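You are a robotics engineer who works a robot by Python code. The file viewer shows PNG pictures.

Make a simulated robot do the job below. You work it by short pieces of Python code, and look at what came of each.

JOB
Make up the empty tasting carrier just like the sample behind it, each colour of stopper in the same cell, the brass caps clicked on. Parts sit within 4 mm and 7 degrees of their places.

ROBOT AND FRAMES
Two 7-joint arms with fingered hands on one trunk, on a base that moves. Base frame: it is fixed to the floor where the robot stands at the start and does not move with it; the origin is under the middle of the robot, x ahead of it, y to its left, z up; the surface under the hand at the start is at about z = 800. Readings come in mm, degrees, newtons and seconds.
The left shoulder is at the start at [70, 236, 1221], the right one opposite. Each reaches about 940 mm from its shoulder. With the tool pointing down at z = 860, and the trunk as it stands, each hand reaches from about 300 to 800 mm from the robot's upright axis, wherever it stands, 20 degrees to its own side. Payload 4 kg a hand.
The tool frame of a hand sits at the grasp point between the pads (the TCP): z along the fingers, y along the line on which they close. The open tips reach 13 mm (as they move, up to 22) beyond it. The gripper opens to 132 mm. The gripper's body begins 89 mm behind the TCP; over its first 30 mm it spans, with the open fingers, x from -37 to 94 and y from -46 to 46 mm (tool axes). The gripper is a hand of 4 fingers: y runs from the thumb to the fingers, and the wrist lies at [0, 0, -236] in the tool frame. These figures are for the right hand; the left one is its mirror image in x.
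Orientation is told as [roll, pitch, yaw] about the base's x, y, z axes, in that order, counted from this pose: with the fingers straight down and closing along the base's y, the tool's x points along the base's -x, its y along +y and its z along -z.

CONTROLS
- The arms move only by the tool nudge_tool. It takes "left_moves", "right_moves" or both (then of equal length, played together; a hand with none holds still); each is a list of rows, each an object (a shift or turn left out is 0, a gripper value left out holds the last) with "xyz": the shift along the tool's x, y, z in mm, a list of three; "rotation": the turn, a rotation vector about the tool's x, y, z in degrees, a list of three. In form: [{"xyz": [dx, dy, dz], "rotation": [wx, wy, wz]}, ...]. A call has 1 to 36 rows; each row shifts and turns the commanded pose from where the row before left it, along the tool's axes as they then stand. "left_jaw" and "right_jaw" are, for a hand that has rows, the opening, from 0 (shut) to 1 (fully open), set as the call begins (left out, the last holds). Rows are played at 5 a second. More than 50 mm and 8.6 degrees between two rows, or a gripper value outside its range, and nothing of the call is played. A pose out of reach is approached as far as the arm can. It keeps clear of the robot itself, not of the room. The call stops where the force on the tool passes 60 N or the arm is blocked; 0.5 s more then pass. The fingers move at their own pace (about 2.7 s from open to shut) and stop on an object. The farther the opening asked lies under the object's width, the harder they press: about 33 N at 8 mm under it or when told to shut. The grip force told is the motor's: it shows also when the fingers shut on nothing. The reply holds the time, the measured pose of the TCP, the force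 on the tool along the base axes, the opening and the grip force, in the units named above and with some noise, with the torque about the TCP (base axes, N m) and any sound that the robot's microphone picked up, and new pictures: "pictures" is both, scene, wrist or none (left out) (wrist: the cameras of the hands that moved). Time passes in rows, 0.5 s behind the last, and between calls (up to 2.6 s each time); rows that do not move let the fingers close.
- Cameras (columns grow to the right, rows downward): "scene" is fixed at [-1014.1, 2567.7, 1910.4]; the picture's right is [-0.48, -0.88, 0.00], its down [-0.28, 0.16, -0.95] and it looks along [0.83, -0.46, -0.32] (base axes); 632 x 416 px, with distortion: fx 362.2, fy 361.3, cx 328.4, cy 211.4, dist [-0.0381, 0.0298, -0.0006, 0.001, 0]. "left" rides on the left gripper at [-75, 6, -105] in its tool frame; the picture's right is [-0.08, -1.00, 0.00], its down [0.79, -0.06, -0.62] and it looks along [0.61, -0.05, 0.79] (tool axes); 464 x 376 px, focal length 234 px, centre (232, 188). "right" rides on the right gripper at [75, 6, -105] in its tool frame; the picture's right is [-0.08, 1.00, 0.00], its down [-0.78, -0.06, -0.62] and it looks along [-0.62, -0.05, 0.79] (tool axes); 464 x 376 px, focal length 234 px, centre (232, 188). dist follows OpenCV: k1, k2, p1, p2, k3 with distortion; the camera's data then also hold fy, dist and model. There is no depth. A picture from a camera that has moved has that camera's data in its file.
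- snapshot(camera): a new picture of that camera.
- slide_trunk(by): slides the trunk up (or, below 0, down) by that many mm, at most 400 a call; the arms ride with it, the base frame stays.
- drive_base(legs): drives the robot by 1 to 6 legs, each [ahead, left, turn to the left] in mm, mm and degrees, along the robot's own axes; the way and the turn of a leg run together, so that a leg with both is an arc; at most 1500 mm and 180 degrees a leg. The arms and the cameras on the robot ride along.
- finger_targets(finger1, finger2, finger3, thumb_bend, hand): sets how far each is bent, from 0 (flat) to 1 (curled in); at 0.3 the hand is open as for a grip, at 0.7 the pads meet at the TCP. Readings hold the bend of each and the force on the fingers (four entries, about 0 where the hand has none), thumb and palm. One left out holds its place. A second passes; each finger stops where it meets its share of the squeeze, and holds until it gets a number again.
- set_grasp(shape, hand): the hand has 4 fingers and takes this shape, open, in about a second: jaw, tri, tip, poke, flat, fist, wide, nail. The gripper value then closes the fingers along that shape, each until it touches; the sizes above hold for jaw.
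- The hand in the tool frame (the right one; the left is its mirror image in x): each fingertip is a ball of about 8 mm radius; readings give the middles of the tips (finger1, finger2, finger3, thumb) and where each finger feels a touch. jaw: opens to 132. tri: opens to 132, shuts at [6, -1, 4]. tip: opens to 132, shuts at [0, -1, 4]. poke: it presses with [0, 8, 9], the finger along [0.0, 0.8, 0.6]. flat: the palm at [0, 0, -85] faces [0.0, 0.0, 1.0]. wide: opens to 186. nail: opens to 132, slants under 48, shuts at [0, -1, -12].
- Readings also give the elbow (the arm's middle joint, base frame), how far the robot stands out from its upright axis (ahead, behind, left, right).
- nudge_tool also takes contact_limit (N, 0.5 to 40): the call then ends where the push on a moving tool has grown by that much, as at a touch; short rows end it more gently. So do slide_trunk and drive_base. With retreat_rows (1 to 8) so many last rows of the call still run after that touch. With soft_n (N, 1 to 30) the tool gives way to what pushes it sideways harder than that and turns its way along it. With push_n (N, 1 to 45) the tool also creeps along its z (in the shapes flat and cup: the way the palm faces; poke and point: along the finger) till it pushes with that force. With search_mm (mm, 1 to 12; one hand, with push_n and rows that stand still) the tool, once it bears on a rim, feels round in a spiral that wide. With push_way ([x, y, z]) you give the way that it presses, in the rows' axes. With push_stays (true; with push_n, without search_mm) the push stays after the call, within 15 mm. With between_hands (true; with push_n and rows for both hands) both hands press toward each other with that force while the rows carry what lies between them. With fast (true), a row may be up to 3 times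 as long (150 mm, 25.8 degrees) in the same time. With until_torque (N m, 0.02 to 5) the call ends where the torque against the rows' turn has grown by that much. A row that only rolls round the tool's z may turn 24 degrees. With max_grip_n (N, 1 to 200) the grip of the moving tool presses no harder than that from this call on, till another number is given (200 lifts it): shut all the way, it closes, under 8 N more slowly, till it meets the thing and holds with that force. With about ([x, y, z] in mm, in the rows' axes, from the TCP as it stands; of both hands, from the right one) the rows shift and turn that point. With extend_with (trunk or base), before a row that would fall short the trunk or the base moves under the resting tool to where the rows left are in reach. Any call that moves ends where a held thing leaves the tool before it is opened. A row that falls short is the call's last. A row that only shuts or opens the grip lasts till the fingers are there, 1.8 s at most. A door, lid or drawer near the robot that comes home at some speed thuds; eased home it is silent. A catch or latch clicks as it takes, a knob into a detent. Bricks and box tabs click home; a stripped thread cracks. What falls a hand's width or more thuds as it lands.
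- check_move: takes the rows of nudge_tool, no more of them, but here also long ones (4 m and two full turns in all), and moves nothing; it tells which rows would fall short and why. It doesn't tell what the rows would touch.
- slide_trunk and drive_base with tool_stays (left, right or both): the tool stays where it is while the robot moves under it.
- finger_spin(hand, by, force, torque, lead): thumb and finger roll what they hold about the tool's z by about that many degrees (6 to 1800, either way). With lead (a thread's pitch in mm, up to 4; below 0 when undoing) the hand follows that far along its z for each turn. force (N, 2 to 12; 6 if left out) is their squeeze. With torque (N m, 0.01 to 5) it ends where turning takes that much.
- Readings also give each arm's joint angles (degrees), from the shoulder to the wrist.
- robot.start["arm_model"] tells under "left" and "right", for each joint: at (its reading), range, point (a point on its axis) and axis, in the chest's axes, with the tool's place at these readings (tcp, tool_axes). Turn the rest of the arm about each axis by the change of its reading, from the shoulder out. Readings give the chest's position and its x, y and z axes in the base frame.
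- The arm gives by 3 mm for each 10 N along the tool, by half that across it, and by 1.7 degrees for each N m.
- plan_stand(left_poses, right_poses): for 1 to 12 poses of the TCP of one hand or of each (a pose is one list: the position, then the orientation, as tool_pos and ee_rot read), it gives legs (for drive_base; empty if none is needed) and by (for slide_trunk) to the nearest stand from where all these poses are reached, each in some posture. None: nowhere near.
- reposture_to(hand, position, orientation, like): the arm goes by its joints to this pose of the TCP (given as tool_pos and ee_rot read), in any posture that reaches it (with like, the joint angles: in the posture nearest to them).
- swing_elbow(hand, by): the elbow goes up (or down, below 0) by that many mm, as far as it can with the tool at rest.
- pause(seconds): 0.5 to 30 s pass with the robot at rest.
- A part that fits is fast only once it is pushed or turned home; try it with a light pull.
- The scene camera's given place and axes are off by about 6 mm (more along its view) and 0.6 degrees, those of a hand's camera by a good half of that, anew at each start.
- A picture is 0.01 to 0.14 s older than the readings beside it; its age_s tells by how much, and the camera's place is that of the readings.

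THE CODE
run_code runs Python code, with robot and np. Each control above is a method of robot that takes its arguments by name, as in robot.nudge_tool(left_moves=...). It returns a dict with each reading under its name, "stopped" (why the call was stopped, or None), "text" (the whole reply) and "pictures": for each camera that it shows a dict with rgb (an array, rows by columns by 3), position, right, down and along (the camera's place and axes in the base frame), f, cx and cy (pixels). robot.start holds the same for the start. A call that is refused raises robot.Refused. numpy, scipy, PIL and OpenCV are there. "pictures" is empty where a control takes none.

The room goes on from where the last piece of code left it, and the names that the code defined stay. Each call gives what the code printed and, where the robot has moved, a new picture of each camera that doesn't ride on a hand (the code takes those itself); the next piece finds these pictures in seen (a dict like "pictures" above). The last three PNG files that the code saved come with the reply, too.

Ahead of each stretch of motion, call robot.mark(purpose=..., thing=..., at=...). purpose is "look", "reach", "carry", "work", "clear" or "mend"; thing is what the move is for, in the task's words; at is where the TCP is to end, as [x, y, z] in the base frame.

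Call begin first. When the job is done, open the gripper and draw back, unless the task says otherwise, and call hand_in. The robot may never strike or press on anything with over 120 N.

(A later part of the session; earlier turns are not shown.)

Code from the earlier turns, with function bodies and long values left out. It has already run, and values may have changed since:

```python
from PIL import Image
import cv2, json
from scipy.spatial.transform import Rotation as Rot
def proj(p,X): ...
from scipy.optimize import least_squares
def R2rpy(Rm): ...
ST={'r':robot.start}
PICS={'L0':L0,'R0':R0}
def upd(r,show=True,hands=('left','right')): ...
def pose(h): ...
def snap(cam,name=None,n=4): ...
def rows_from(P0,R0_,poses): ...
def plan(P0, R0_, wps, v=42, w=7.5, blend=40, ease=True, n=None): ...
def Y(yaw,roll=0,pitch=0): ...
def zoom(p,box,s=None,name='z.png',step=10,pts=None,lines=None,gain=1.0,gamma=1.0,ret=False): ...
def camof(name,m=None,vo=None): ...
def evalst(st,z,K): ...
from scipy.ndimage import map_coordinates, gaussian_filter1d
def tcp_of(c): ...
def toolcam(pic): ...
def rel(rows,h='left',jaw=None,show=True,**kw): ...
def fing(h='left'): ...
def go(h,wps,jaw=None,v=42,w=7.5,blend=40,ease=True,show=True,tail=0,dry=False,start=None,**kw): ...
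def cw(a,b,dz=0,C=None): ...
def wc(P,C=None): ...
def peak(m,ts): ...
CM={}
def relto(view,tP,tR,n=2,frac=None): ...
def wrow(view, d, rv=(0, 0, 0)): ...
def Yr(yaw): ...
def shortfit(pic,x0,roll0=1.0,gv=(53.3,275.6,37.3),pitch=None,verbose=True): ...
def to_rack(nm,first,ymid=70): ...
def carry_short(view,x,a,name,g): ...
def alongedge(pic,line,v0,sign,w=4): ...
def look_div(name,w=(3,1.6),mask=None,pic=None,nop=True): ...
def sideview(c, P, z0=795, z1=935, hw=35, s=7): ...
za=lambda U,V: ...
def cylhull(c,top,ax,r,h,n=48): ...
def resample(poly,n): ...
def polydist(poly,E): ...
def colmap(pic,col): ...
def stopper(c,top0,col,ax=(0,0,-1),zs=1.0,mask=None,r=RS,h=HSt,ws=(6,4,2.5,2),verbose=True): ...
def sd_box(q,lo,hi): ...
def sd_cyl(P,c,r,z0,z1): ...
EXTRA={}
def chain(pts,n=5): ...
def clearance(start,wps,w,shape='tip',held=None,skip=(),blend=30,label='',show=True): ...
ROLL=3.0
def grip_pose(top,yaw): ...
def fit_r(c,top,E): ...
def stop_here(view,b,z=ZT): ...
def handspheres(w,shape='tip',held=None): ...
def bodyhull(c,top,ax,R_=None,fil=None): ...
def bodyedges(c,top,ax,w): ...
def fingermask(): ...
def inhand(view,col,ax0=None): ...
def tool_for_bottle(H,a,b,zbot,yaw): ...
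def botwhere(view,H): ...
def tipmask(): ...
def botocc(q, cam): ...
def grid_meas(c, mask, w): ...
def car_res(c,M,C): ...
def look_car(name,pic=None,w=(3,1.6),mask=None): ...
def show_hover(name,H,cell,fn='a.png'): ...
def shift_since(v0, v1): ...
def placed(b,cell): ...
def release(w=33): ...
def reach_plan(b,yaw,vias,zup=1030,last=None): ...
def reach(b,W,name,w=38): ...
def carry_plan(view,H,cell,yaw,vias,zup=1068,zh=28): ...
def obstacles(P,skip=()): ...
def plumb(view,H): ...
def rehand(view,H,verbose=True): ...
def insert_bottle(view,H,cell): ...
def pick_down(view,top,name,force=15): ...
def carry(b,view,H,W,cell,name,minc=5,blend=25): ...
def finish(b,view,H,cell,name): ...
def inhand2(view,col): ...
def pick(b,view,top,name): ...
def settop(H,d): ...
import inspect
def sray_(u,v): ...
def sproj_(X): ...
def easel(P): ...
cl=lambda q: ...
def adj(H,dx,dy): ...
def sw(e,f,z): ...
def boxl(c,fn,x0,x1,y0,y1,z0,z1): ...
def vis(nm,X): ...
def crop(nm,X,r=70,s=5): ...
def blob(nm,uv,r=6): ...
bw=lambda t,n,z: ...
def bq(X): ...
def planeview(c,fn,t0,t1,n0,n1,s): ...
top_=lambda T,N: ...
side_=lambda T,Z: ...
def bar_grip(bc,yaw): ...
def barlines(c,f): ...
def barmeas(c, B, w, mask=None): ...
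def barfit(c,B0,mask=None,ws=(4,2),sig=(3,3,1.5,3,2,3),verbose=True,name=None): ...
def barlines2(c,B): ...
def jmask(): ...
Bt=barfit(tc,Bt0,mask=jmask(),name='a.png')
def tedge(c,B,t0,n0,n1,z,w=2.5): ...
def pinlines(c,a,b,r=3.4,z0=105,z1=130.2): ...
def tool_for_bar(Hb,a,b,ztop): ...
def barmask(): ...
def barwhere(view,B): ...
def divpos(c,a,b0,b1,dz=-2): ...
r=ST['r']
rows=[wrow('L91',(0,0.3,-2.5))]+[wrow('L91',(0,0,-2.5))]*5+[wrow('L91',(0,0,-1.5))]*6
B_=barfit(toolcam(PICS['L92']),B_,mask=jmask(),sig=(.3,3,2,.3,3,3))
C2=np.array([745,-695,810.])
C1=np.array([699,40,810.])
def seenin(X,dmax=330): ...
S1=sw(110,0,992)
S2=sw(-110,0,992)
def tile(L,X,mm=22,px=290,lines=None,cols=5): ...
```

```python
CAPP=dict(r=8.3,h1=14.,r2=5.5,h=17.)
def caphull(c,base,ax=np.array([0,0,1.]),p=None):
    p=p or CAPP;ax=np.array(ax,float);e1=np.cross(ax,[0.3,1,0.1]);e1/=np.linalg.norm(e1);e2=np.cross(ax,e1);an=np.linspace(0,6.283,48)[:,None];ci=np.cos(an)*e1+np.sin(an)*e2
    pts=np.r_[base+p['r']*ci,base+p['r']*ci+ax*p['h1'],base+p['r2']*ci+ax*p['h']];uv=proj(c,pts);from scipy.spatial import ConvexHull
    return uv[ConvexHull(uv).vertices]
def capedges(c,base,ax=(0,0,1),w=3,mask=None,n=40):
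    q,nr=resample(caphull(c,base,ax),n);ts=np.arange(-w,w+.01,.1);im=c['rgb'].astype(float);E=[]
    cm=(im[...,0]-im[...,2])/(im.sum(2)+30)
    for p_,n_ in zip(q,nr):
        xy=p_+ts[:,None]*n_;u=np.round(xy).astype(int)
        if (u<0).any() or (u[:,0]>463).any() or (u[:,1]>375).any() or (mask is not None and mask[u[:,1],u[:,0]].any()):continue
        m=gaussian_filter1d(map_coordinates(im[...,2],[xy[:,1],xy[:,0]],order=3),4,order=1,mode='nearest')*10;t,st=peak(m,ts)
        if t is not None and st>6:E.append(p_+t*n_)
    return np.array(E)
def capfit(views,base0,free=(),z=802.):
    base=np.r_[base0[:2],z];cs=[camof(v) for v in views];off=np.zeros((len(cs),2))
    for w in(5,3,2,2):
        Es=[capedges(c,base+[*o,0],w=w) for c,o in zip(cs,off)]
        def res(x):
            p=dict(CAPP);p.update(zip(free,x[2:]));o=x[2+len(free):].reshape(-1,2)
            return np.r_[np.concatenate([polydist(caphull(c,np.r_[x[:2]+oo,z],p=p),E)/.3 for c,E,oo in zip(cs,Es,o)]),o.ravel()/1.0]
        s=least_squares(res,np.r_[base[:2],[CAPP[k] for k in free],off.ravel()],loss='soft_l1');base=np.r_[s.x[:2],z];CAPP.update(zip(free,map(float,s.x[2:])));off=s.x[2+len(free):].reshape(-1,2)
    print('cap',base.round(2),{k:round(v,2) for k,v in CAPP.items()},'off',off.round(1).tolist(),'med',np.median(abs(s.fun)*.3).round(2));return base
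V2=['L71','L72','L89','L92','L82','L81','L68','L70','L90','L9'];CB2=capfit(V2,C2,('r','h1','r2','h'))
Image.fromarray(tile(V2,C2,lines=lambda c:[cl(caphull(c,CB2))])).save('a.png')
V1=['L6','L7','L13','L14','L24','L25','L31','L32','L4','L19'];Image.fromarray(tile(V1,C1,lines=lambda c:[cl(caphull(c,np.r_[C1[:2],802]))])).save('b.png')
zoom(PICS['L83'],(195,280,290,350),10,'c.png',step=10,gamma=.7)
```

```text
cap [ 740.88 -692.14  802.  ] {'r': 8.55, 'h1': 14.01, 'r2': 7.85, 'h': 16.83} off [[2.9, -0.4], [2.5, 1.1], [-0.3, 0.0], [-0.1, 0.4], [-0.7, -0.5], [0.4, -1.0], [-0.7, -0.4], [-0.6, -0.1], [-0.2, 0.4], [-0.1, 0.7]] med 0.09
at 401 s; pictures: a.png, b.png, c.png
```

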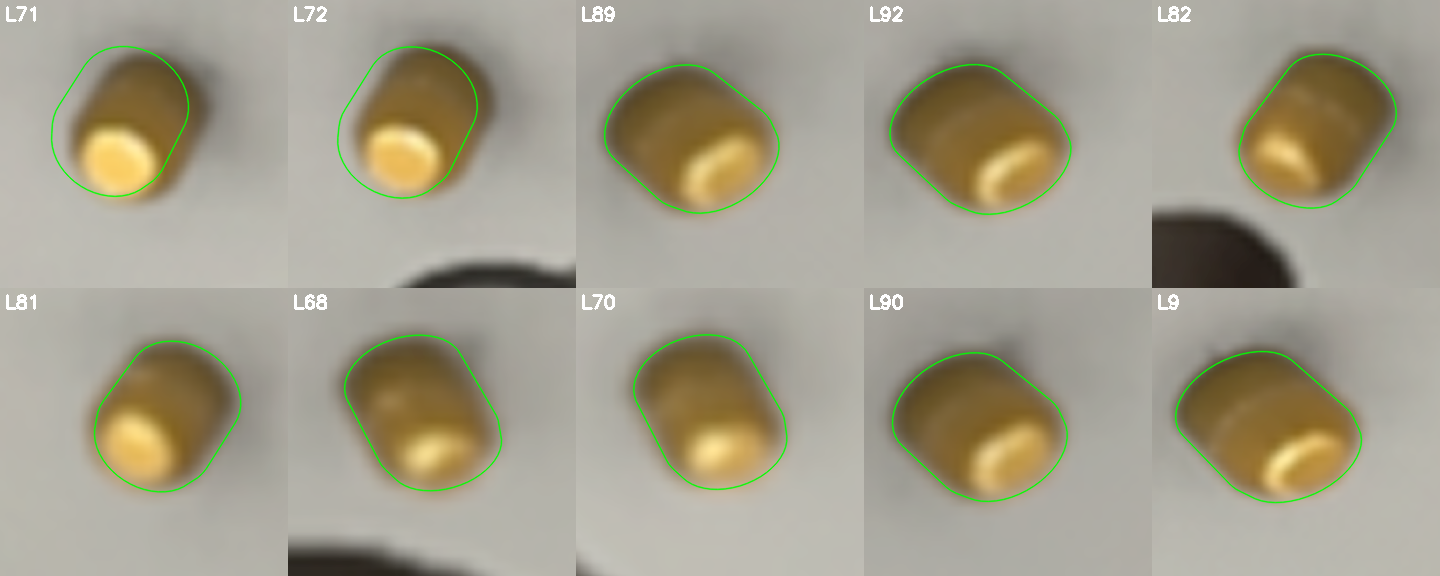

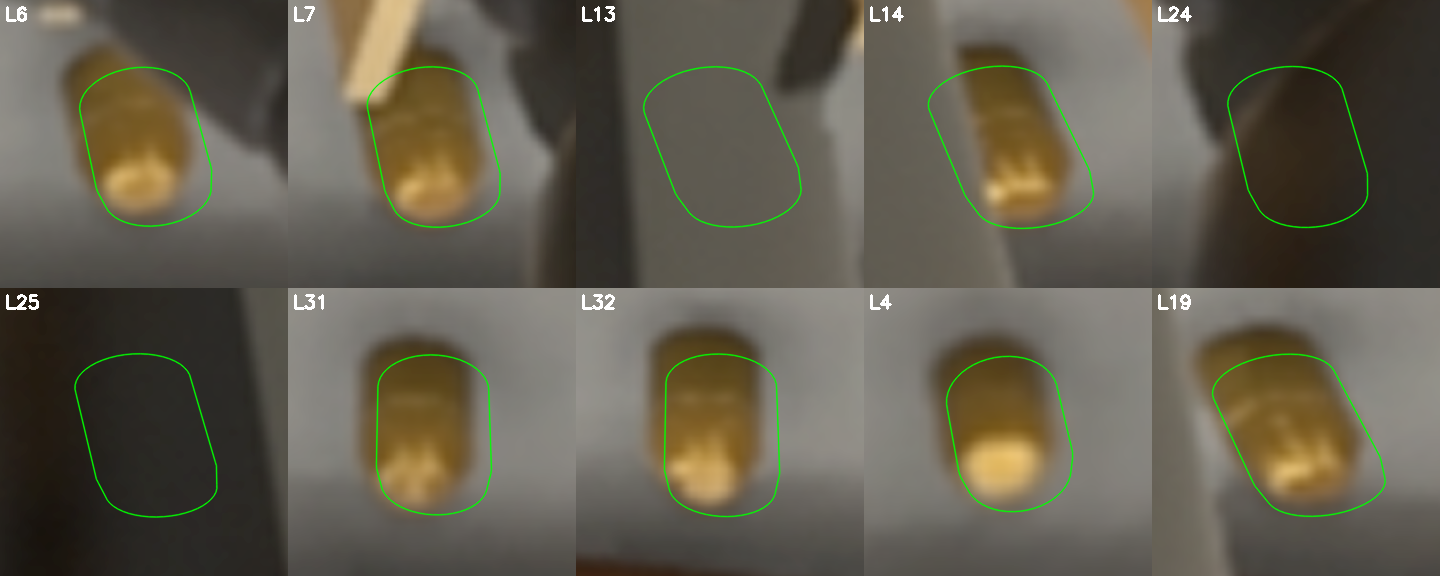

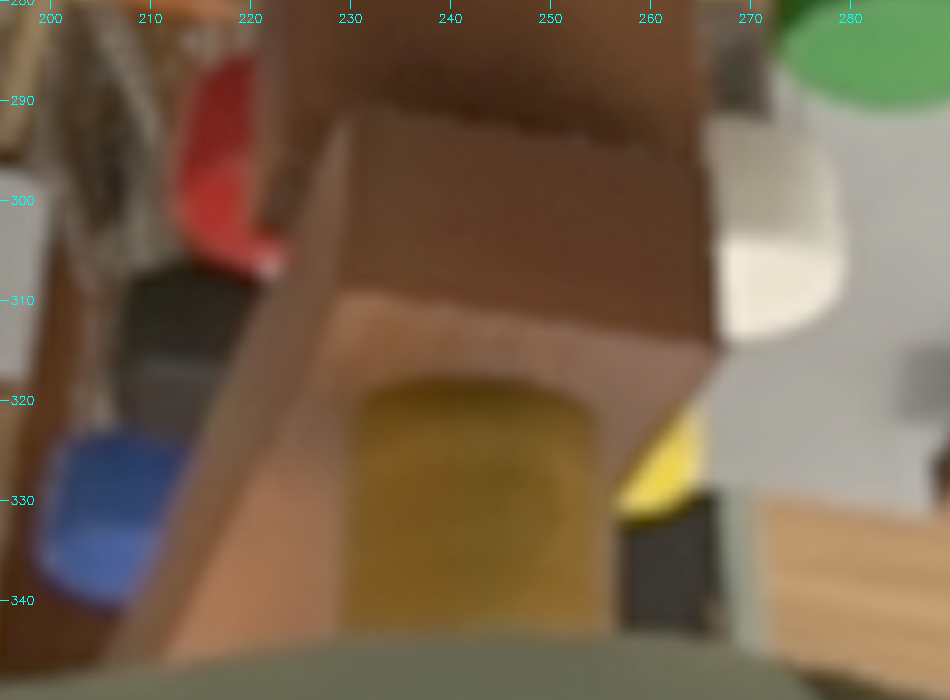

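```python
EXTRA['bar']=lambda P:sd_box(wc(P),(-126,-13,106),(126,13,119))
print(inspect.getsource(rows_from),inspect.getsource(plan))
P0,R0_=pose('left');R61=Y(61,ROLL)
def chk_(W,start=None,**k):
    P0,R0_=pose('left') if start is None else start
    rows=rows_from(P0,R0_,plan(P0,R0_,W,45,8,25,False));t=robot.check_move(left_moves=rows)['text'];print(len(rows),t.split('left fingertips')[0])
for z in(940,900,870,845,815):
    print(z,end=' ');chk_([(P0+[0,0,40],R0_),(np.array([700,-650,1010.]),R61),(np.array([742,-692,z]),R61)])
for z in(1390,1330,1310,1290,1270):
    m,Q=evalst((161.2,-259.7,-56.1),z,[('c',(742,-692,815),61),('c',(742,-692,845),61),('c',(680,-670,1000),61),('p',(523,-641,1030),61),('p',(629,-449,1030),61),('s',(735,-119,1045),70),('c1',(697,42,815),77),('c1',(697,42,960),77),('c1',(697,20,1045),77)]);print(z,m.round(),Q[0].round(),Q[5].round(),Q[8].round())
```

```text
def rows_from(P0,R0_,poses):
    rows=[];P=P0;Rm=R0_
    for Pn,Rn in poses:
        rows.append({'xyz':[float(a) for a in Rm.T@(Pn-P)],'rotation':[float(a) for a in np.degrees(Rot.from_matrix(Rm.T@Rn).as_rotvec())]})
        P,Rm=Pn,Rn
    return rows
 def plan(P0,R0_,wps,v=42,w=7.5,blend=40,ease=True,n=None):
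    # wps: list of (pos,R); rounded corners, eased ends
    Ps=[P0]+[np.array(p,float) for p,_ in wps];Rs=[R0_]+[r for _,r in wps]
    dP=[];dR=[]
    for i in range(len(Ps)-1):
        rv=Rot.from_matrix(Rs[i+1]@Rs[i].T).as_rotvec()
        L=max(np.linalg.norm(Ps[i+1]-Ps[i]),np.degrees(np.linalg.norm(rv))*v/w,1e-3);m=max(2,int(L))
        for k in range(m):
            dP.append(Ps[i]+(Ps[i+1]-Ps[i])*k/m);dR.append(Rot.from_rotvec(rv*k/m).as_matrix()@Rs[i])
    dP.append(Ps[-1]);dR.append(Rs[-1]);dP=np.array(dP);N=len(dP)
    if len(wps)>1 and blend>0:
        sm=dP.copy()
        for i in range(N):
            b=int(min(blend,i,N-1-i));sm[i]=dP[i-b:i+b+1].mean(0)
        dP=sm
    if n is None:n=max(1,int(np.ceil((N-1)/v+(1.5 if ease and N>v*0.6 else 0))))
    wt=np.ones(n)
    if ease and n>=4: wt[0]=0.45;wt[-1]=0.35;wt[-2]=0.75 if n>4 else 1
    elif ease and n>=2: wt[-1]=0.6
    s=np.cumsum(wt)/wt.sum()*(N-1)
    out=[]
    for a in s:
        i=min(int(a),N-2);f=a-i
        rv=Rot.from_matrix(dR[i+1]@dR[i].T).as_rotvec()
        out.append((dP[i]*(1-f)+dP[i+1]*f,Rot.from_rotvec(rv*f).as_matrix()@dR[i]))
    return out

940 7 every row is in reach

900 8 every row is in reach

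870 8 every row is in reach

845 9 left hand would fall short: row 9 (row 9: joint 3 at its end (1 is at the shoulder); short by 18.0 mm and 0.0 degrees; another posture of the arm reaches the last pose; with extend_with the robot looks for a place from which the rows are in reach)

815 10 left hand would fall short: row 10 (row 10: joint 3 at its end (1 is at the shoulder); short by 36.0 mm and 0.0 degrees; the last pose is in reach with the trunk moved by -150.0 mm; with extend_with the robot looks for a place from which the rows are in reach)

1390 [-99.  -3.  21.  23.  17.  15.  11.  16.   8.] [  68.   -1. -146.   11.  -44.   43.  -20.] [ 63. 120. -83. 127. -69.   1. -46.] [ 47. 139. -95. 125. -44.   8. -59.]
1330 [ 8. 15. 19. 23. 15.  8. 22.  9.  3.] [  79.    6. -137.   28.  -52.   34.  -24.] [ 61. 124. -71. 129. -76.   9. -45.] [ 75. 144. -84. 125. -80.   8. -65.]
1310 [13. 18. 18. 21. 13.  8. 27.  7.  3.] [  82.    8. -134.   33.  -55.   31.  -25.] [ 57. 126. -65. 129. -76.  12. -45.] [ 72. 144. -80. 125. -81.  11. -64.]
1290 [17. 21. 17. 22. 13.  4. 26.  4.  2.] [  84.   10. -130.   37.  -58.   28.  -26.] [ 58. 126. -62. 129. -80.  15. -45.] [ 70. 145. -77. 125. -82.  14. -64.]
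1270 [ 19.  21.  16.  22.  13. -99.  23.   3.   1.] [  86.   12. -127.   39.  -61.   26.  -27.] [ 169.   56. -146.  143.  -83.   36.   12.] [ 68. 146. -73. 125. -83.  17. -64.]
at 401 s; pictures: scene
```

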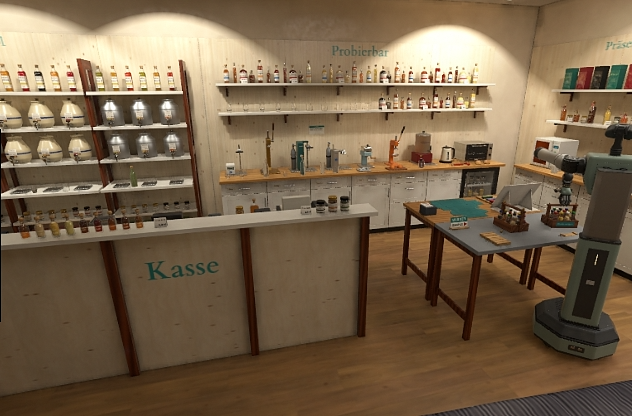

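```python
W=[(P0+[0,0,40],R0_),(np.array([690,-645,1015.]),R61),(np.array([741.5,-692,940.]),R61)]
for w in(132,32):assert clearance((P0,R0_),W,w,skip=('bar',))>5
print(clearance((np.array([741.5,-692,940.]),R61),[(np.array([741.5,-692,817.]),R61)],32,skip=('table',)))
robot.mark(purpose='clear',thing='handle bar',at=[float(a) for a in P0+[0,0,40]])
upd(robot.set_grasp(shape='tip',hand='left'),False,('left',));fing()
p=snap('left','L93');zoom(p,(0,0,464,376),2,'b.png',step=0)
P0,R0_=pose('left');print(clearance((P0,R0_),W,132))
```

```text
clearance {}
 clearance {}
 clearance {}
14
tips [[-23.1, 93.0, -4.3], [-0.1, 71.0, 6.4], [24.1, 91.7, -5.5], [-0.6, -70.0, 6.2]] ff [0.0, 0.0, 0.0, 0.0, 0.0, 0.0] bend [0.11, 0.31, 0.12, 0.32]
 clearance {}
14
at 401 s; pictures: scene, b.png
```

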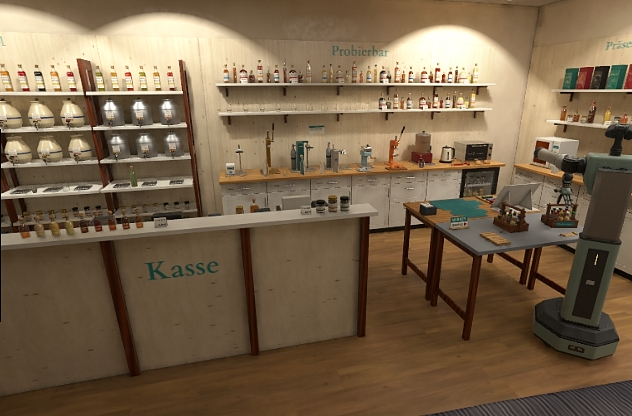

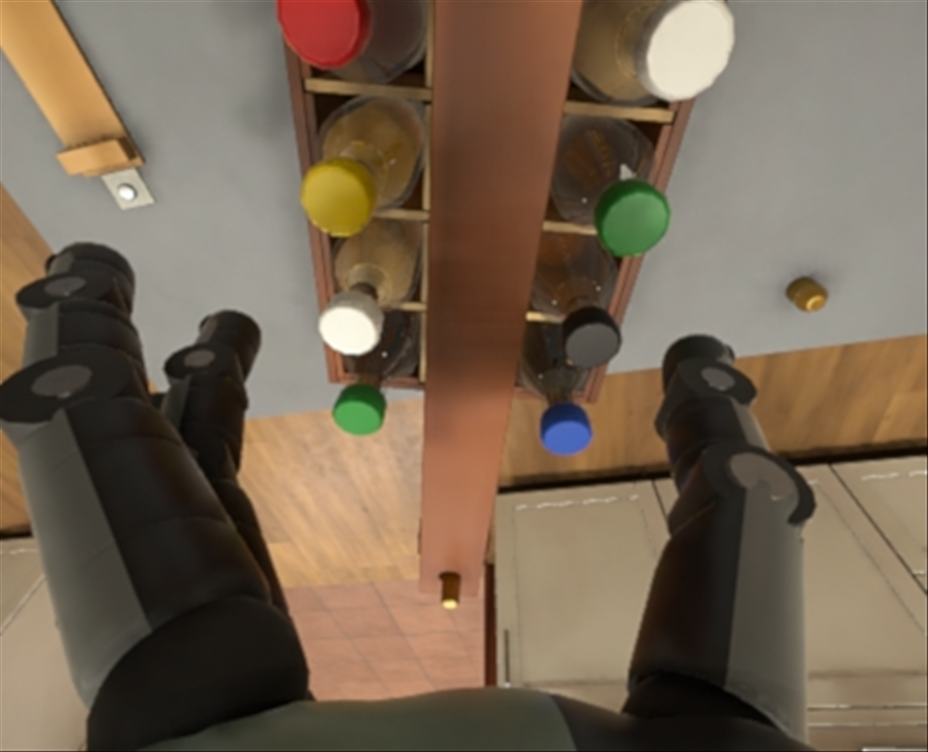

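```python
robot.mark(purpose='reach',thing='brass cap',at=[741.5,-692.0,817.0])
go('left',W,jaw=32/132,blend=25,v=40,show=False)
r=upd(robot.slide_trunk(by=-94),True,('left',));fing()
p=snap('left','L94');c=camof('L94');zoom(p,(0,0,464,376),2,'b.png',step=0)
zoom(p,(180,110,300,210),9,'a.png',step=10,lines=[cl(caphull(c,CB2))],gamma=.8)
```

```text
t 406.2 stopped None base [161.3, -259.7, -56.1] chest [161.0, -263.1, 1296.6]
left pos [741.8, -691.4, 847.7] rot [2.6, 0.3, 60.9] F [-0.8, 0.1, 0.1] T [0.0, 0.01, -0.03] w 32.1 gf 0.0 q [86.9, 10.8, -129.5, 36.4, -62.0, 31.5, -29.3]
tips [[-22.7, 101.0, -11.2], [0.5, 24.5, 4.4], [23.3, 101.2, -11.6], [0.5, -26.3, 4.2]] ff [0.0, 0.0, 0.1, 0.0, 0.0, 0.0] bend [0.01, 0.6, 0.02, 0.6]
at 406 s; pictures: scene, b.png, a.png
```

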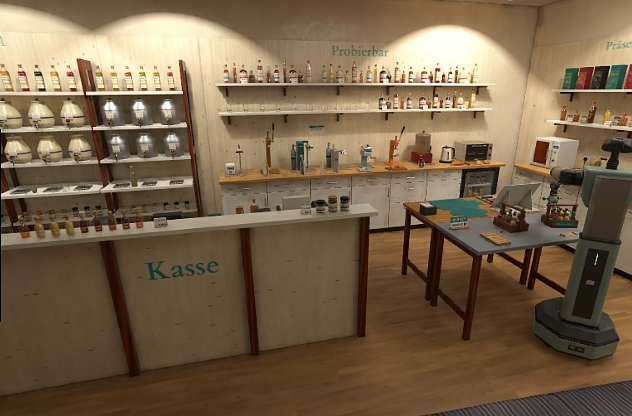

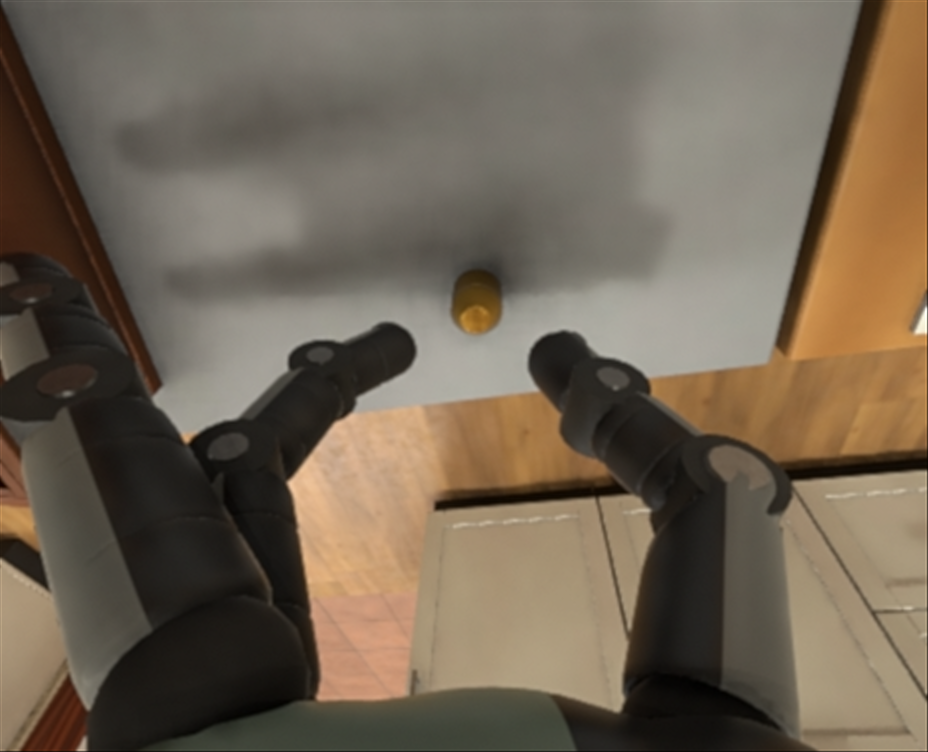

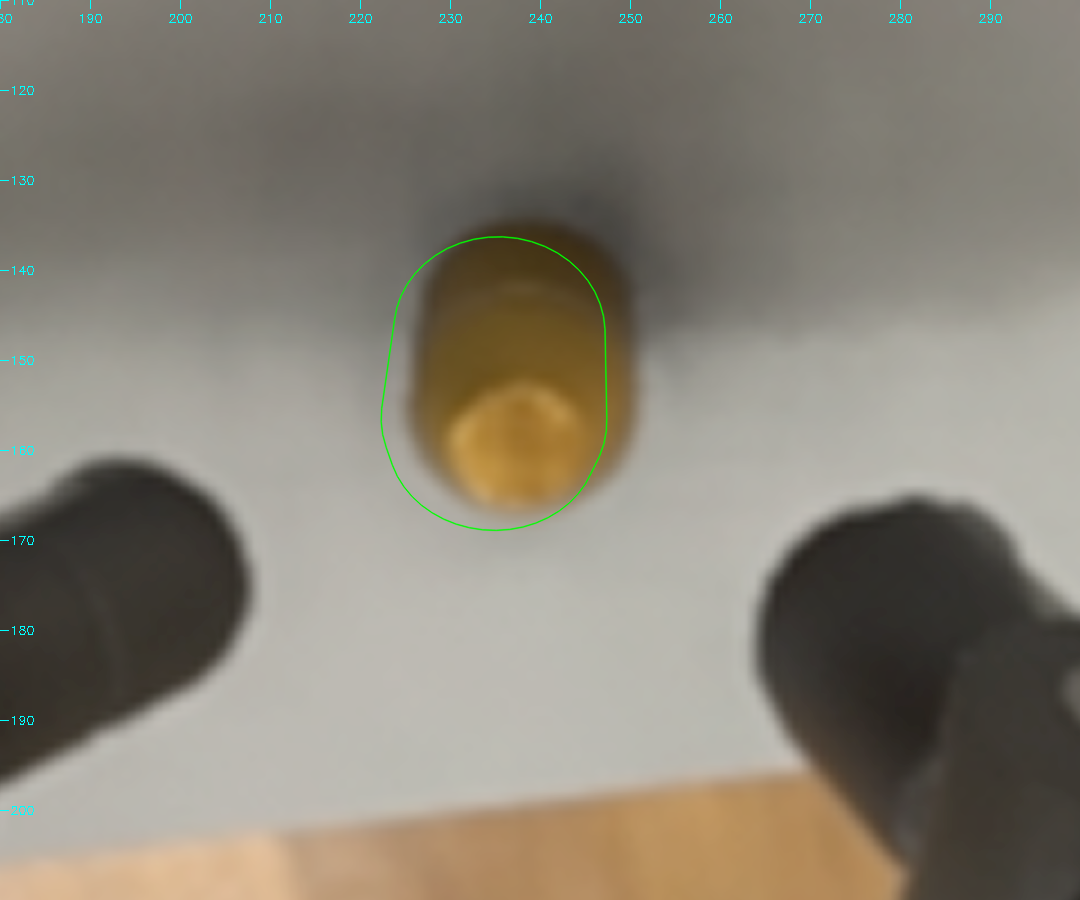

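```python
CAPP.update(r=8.5,h1=14,r2=5.0,h=18.5)
CBn=capfit(['L94'],CB2+[2,0,0],('r','h1','h'))
c=camof('L94');an=np.linspace(0,6.283,40)
circ=lambda c,P,r,ax=np.eye(3):proj(c,P+r*np.c_[np.cos(an),np.sin(an),0*an]@ax.T)
zoom(p,(210,120,270,180),16,'a.png',step=10,lines=[cl(caphull(c,CBn)),circ(c,CBn+[0,0,CAPP['h']],5)],gamma=.7,pts=capedges(c,CBn,w=2))
P,Rt=tcp_of(c);print(P,Rt.T@(CBn-P))
```

```text
cap [ 743.44 -691.77  802.  ] {'r': 8.66, 'h1': 15.07, 'r2': 5.0, 'h': -5.08} off [[-0.0, 0.0]] med 0.08
[ 742.88 -690.57  848.32] [ 0.53 -3.24 46.22]
at 406 s; pictures: a.png
```

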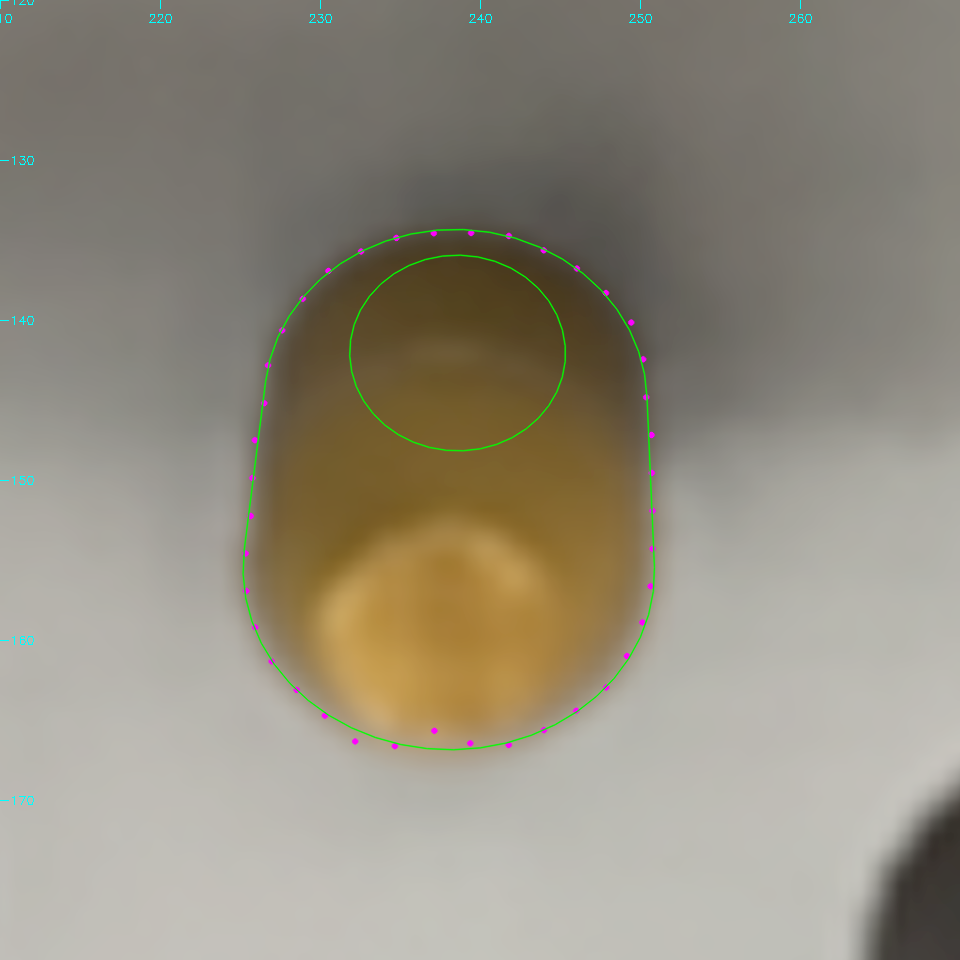

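```python
CAPP.update(r=8.66,h1=15.0,r2=5.0,h=19.5)
def cap_grip(base,yaw):
    R_=Y(yaw,ROLL);return base+[0,0,10.5]-R_@np.array([0,-1.0,4.2]),R_
gP,gR=cap_grip(CBn,61);rows=relto('L94',gP,gR,5);print(gP,np.sum(rows,0).round(2))
t=robot.check_move(left_moves=[{'xyz':list(map(float,r[:3])),'rotation':list(map(float,r[3:]))} for r in rows])['text'];assert t.startswith('every row'),t
rel(rows,contact_limit=3)
p=snap('left','L95');c=camof('L95');CBm=capfit(['L95'],CBn);P,Rt=tcp_of(c);print(P,Rt.T@(CBm+[0,0,10.5]-P));fing()
zoom(p,(180,130,300,220),9,'a.png',step=10,lines=[cl(caphull(c,CBm)),circ(c,CBm+[0,0,19.5],5)],gamma=.7)
```

```text
[ 742.76 -691.39  816.75] [ 0.69 -1.86 31.52 -0.33 -0.3  -0.2 ]
t 407.8 stopped None base [161.2, -259.7, -56.1] chest [160.8, -263.0, 1296.6]
left pos [741.9, -692.3, 815.3] rot [3.0, -0.2, 61.3] F [0.2, 0.7, 0.1] T [0.0, 0.02, -0.02] w 32.0 gf 0.1 q [81.7, 5.8, -135.7, 26.3, -58.4, 38.0, -28.8]
  >> left joints allow a turn about the tool's z of: [150.0, -200.0]
cap [ 742.76 -692.36  802.  ] {'r': 8.66, 'h1': 15.0, 'r2': 5.0, 'h': 19.5} off [[-0.0, 0.0]] med 0.08
[ 741.84 -693.36  815.45] [-1.3  -0.48  2.93]
tips [[-22.7, 101.0, -11.2], [0.5, 24.5, 4.4], [23.3, 101.2, -11.6], [0.5, -26.3, 4.2]] ff [0.0, 0.1, 0.1, 0.1, 0.2, 0.0] bend [0.01, 0.6, 0.02, 0.6]
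at 408 s; pictures: scene, a.png
```

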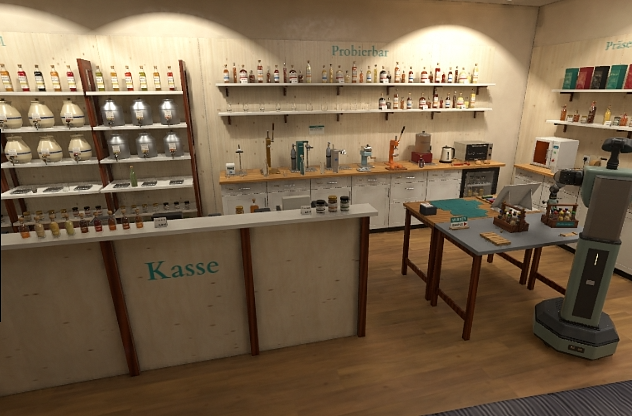

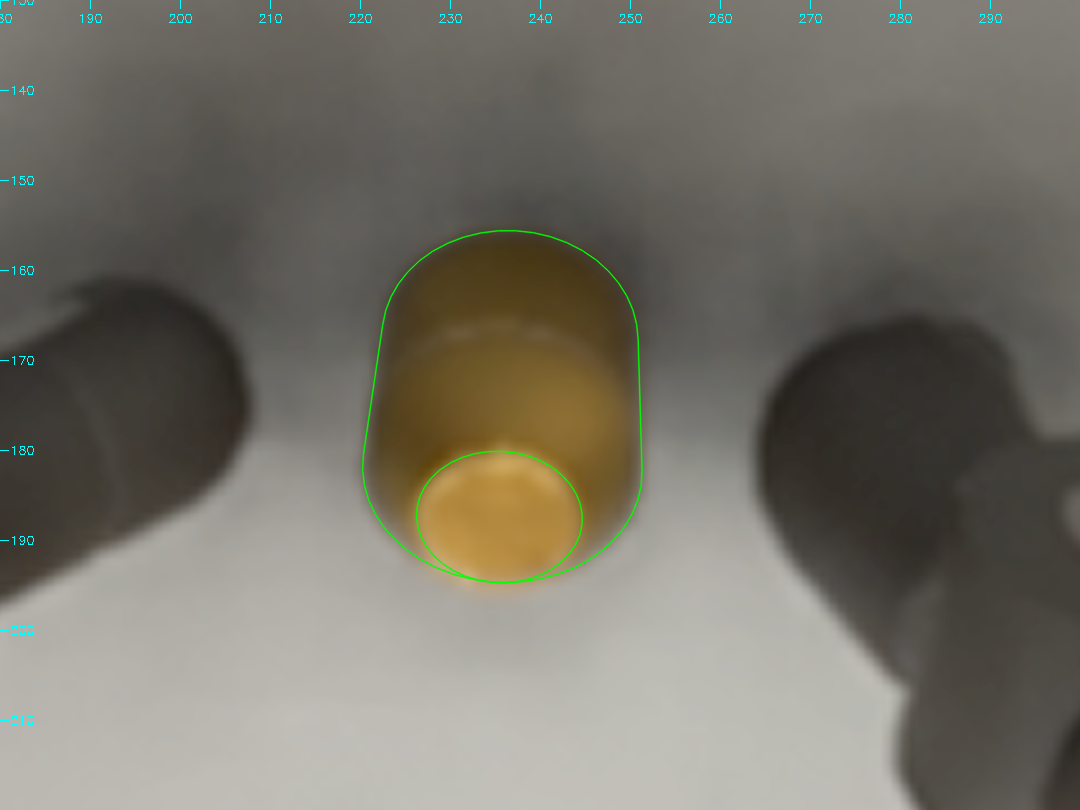

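```python
rel([(-0.8,0,-0.7)]+[(0,0,0)]*3,jaw=0,max_grip_n=20);fing();print(ST['r']['left_touch'])
p=snap('left','L96');c=camof('L96');tc=toolcam(p);P,Rt=tcp_of(c);ax=Rt.T@np.array([0,0,1.]);b0=Rt.T@(CBm-P);print(P,b0,ax)
zoom(p,(180,130,300,220),9,'a.png',step=10,lines=[cl(caphull(tc,b0,ax))],gamma=.7)
```

```text
t 409.1 stopped None base [161.2, -259.7, -56.1] chest [161.0, -262.9, 1296.5]
left pos [741.8, -692.0, 814.9] rot [3.0, -0.2, 61.3] F [-0.5, -0.4, -0.3] T [-0.01, -0.02, 0.03] w 14.2 gf 20.0 q [81.7, 5.8, -135.6, 26.3, -58.5, 37.9, -28.8]
  >> left joints allow a turn about the tool's z of: [150.0, -200.0]
tips [[-23.3, 99.6, -9.6], [-0.3, 13.1, 5.2], [22.2, 99.1, -8.9], [0.4, -16.5, 3.4]] ff [0.0, 9.5, 0.0, 0.0, 9.0, 0.1] bend [0.03, 0.67, 0.04, 0.65]
[None, [0.6, 7.8, 2.7], None, [-0.2, -9.5, 0.6]]
[ 741.79 -693.13  815.05] [-1.11 -1.18 13.  ] [-0.    0.05 -1.  ]
at 409 s; pictures: scene, a.png
```

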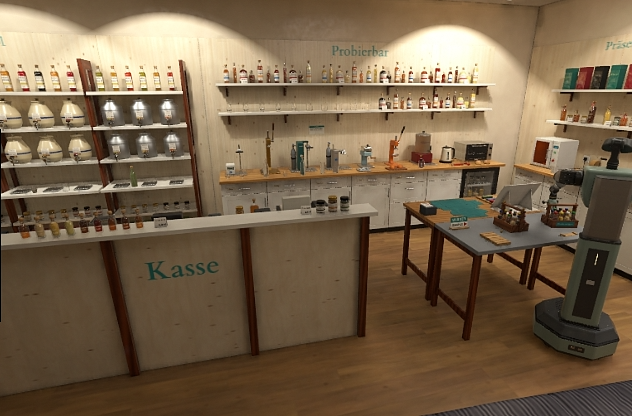

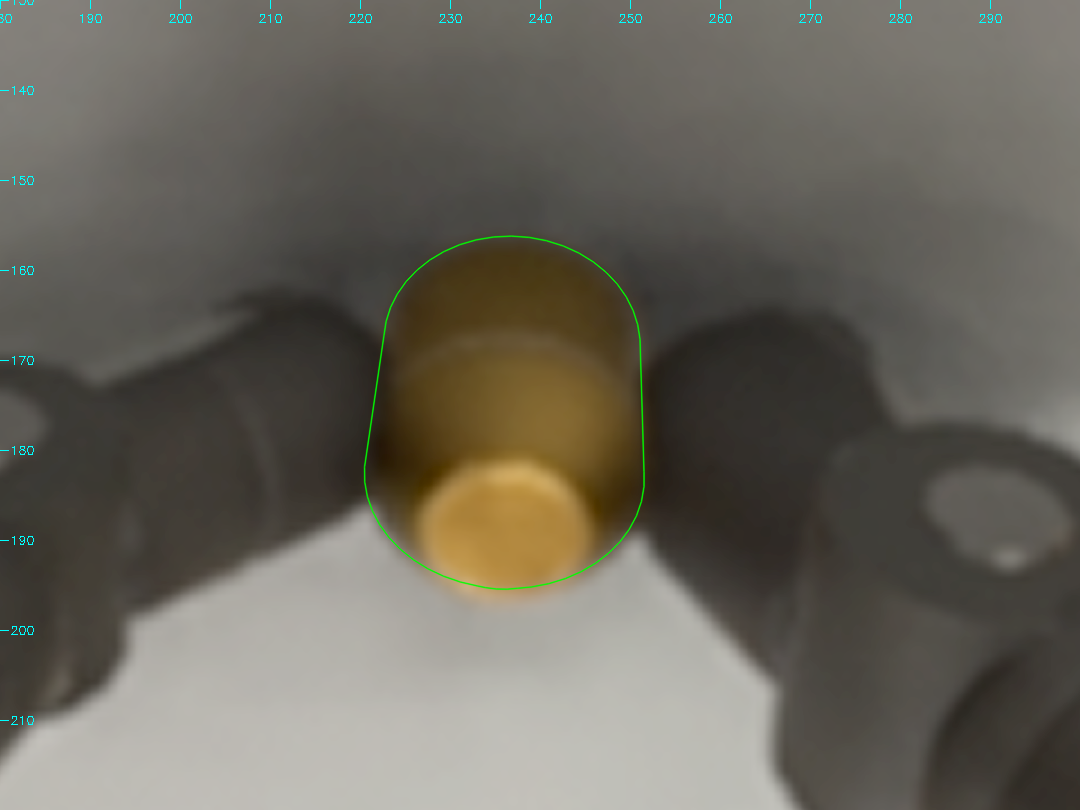

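```python
robot.mark(purpose='carry',thing='brass cap',at=[float(a) for a in cw(-110,0,131.7)])
r=upd(robot.slide_trunk(by=94),True,('left',));fing();print(ST['r']['left_touch'])
p=snap('left','L97');tc=toolcam(p)
Image.fromarray(np.hstack([zoom(PICS[n],(205,145,270,210),11,step=10,lines=[cl(caphull(tc,b0,ax))],gamma=.7,ret=True) for n in('L96','L97')])).save('a.png')
```

```text
t 410.8 stopped None base [161.2, -259.7, -56.1] chest [161.0, -264.4, 1390.4]
left pos [742.7, -692.1, 908.8] rot [3.1, -0.2, 61.2] F [-0.6, 0.0, -0.6] T [0.0, -0.01, -0.01] w 14.2 gf 20.3 q [82.0, 5.7, -136.8, 26.7, -57.7, 38.7, -27.9]
tips [[-23.2, 78.4, 3.7], [0.3, 13.1, 4.0], [22.6, 87.3, 0.3], [-1.5, -14.9, 3.5]] ff [0.1, 18.1, 0.1, 0.1, 17.5, 0.1] bend [0.26, 0.68, 0.17, 0.66]
[None, [-0.1, 7.8, 2.5], None, [0.2, -9.0, 1.8]]
at 411 s; pictures: scene, a.png
```

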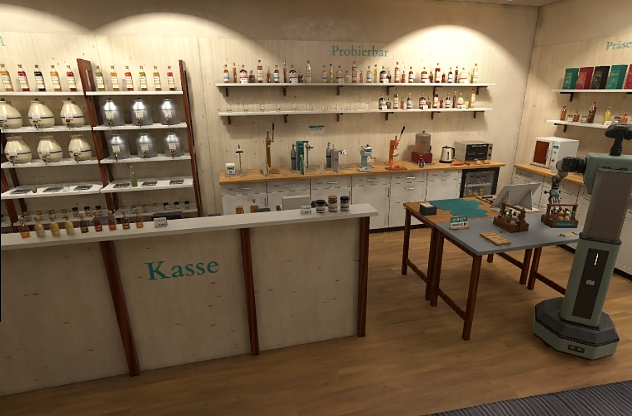

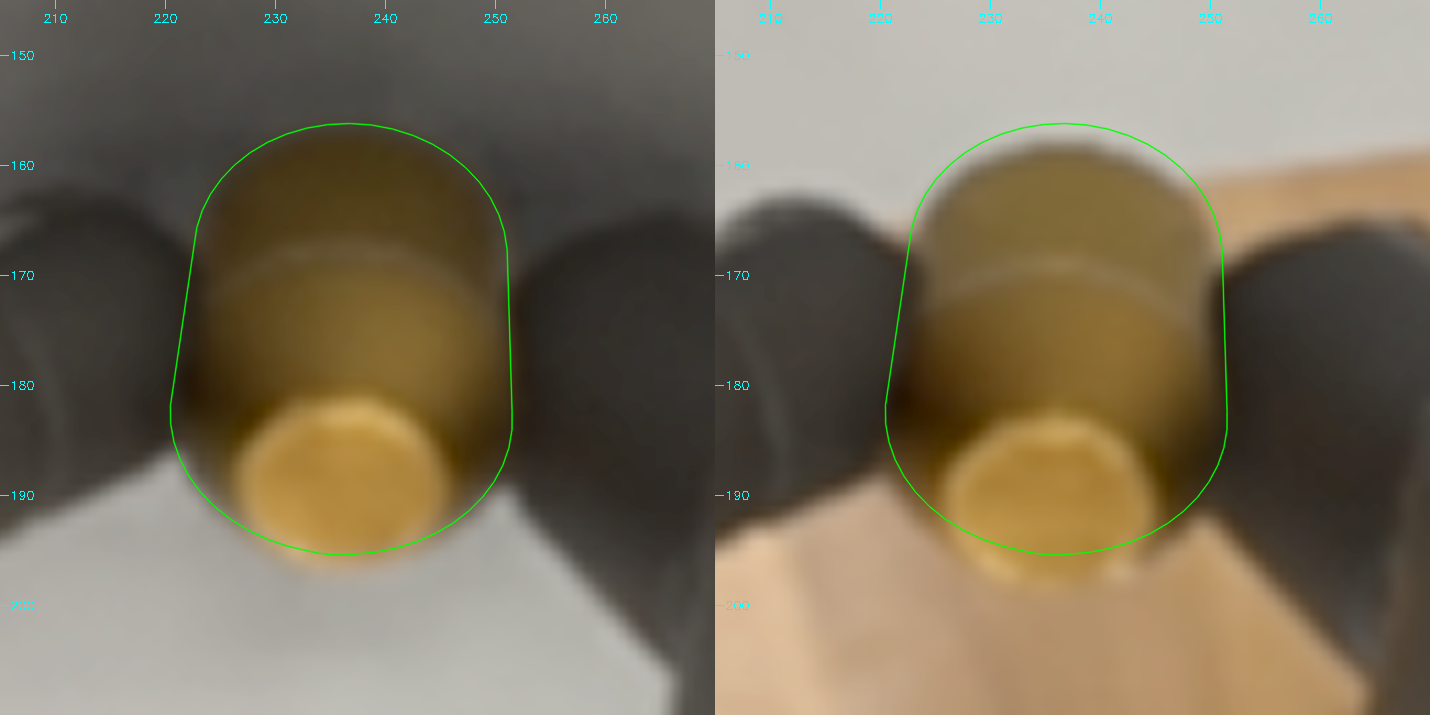

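```python
def ringedges(c,P,ax,r,a0,a1,n,w,mode):
    e1=np.array([1.,0,0])-ax*ax[0];e1/=np.linalg.norm(e1);e2=np.cross(ax,e1);ts=np.arange(-w,w+.01,.1);E=[];im=c['rgb'].astype(float);cen=proj(c,P)
    for a in np.radians(np.linspace(a0,a1,n)):
        f=lambda a:proj(c,P+r*(np.cos(a)*e1+np.sin(a)*e2));q=f(a);tg=f(a+.01)-q;nr=np.array([tg[1],-tg[0]])/np.linalg.norm(tg);nr*=np.sign(nr@(q-cen));xy=q+ts[:,None]*nr
        pr=np.stack([map_coordinates(im[...,k],[xy[:,1],xy[:,0]],order=3) for k in range(3)],1);d=gaussian_filter1d(pr,5,axis=0,order=1,mode='nearest')*10
        m=-d[:,0] if mode=='top' else np.linalg.norm(d,axis=1);t,st=peak(m,ts)
        if t is not None and st>4:E.append(q+t*nr)
    return np.array(E).reshape(-1,2)
def ring(c,P,ax,r):
    e1=np.array([1.,0,0])-ax*ax[0];e1/=np.linalg.norm(e1);e2=np.cross(ax,e1);a=np.linspace(0,2*np.pi,60,endpoint=False)[:,None];return proj(c,P+r*(np.cos(a)*e1+np.sin(a)*e2))
RB,RT,HT=8.5,5.3,19.5
def capinhand(view,H0,sz=0.3,st=3.,free=False,name='a.png'):
    global RB,RT,HT
    tc=toolcam(PICS[view]);b,ax=H0
    def mk(x):
        a=H0[1]+np.r_[np.radians(x[3:5]),0];return x[:3],a/np.linalg.norm(a)
    x=np.r_[b,0,0,RB,RT,HT]
    for w in(3.5,2,1.6):
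        b,ax=mk(x);Eb=ringedges(tc,b,ax,x[5],110,250,20,w,'base');Et=ringedges(tc,b+ax*x[7],ax,x[6],80,280,24,w,'top')
        def res(x):
            b,ax=mk(x);return np.r_[polydist(ring(tc,b,ax,x[5]),Eb)/.25,polydist(ring(tc,b+ax*x[7],ax,x[6]),Et)/.25,(x[2]-H0[0][2])/sz,x[3:5]/st,(x[5:]-[RB,RT,HT])/(np.array([1,1,3]) if free else np.array([.1,.1,.01]))]
        s=least_squares(res,x,loss='soft_l1');x=s.x
    if free:RB,RT,HT=x[5:]
    b,ax=mk(x);print(view,'cap base',b.round(2),'tilt change',x[3:5].round(1),'dims',x[5:].round(2),'n',len(Eb),len(Et),'med',np.median(abs(s.fun[:-6])*.25).round(2))
    if name:zoom(PICS[view],(205,145,270,210),11,name,step=10,lines=[cl(ring(tc,b,ax,x[5])),cl(ring(tc,b+ax*x[7],ax,x[6]))],gamma=.7,pts=np.r_[Eb,Et])
    return b,ax
P95,R95=tcp_of(camof('L95'));H95=capinhand('L95',(R95.T@(CBm-P95),R95.T@np.array([0,0,1.])),sz=.01,st=.01,free=True,name='b.png')
Hc=capinhand('L97',(np.array([-0.3,-1.1,12.4]),ax))
def tool_for_cap(Hc,a,b,zb,yaw):
    R0_=Y(yaw,ROLL);d=R0_@Hc[1];R_=Rot.from_rotvec(np.cross(d,[0,0,1.])).as_matrix()@R0_
    return cw(a,b,zb)-R_@Hc[0],R_
P0,R0_=tcp_of(camof('L97'));tP,tR=tool_for_cap(Hc,-110,0,140.5,61);print(tP,R2rpy(tR))
W=[(np.array([715,-688,985.]),R0_),(np.array([610,-665,1030.]),tR),(tP+[8,-2,10],tR),(tP,tR)]
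heldc=[(*(Hc[0]+Hc[1]*z),8.6) for z in(8.6,12)]
print(clearance((P0,R0_),W,17,held=heldc,blend=20));go('left',W,dry=True,start=(P0,R0_),blend=20,v=38)
```

```text
L95 cap base [-1.3  -0.99 13.41] tilt change [-0. -0.] dims [ 8.66  4.98 19.59] n 20 24 med 0.08
L97 cap base [-0.47 -1.14 12.35] tilt change [0.9 0.1] dims [ 8.64  5.1  19.59] n 20 24 med 0.09
[ 521.9  -641.25 1018.04] [ 3.21  0.73 61.  ]
 clearance {'posts': (10.2, 1.0, [-0.0, -1.0, 4.0])}
10.2
10 ['every row is in reach', 'left fingertips at the last pose, as now bent (base frame): [[465.0, -582.0, 1019.0], [510.0, -634.0, 1016.0], [435.0, -618.0, 1025.0], [535.0, -647.0, 1015.0]]']
at 411 s; pictures: scene, b.png, a.png
```

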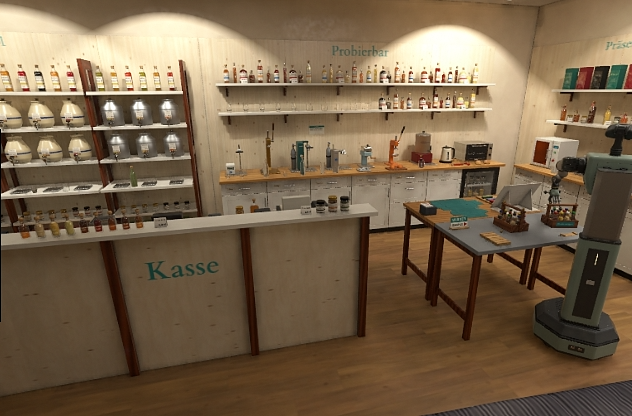

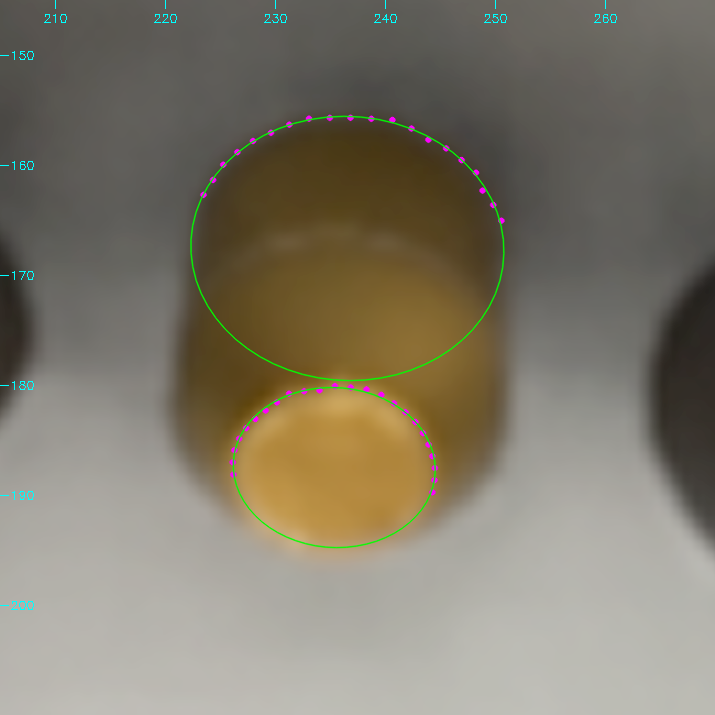

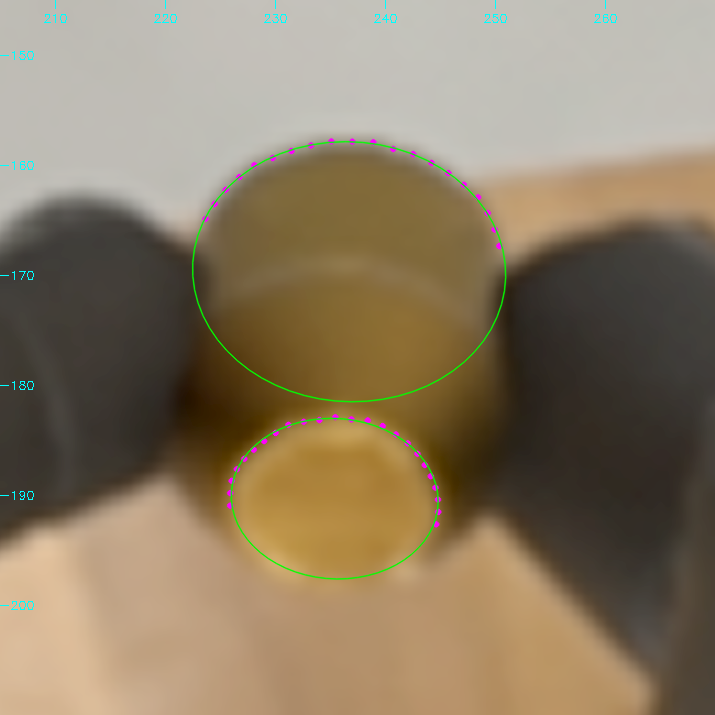

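```python
Hc=(Hc[0],ax);tP,tR=tool_for_cap(Hc,-110,0,146.5,61)
W=[(np.array([715,-688,985.]),R0_),(np.array([600,-662,1034.]),tR),(tP,tR)]
assert clearance((P0,R0_),W,17,held=heldc,blend=25)>8
go('left',W,start=(P0,R0_),blend=25,v=38,tail=2)
def capmask():
    m=np.zeros((376,464),np.uint8)
    cv2.fillPoly(m,[np.array([(0,118),(100,112),(125,160),(160,160),(215,152),(238,150),(262,155),(290,165),(320,190),(385,215),(410,376),(0,376)],np.int32)],1);return m
def withbar(c,m):
    pts=np.array([cw(a,b,z) for a in np.linspace(-128,128,33) for b in(-15,15) for z in(105,120)]);d=(pts-c['position'])@c['along'];pts=pts[d>15]
    m=m.copy();cv2.fillConvexPoly(m,cv2.convexHull(np.clip(proj(c,pts),-3000,3000).astype(np.int32)),1);return m
p=snap('left','L98');look_car('L98',pic=p,mask=withbar(camof('L98'),capmask()));c=camof('L98')
zoom(p,(0,0,464,376),2.4,'b.png',step=0,pts=[m[3] for m in CM['L98']])
zoom(p,(190,110,290,210),10,'a.png',step=10,lines=pinlines(c,-110,0,3.5,118.6,131.2),gamma=.8)
```

```text
clearance {}
t 414.4 stopped None base [161.2, -259.7, -56.1] chest [159.9, -262.6, 1389.1]
left pos [522.7, -640.0, 1024.1] rot [3.1, -0.2, 61.2] F [0.0, -0.3, -0.1] T [0.0, 0.01, 0.01] w 13.9 gf 20.2 q [99.1, 21.1, -112.6, 95.2, -69.6, 9.7, 10.9]
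  >> left joints allow a turn about the tool's z of: [200.0, -160.0]
L98 n [14, 10] med 0.09 voff [ 0.01  0.17  1.26 -0.    0.   -0.01]
at 414 s; pictures: scene, b.png, a.png
```

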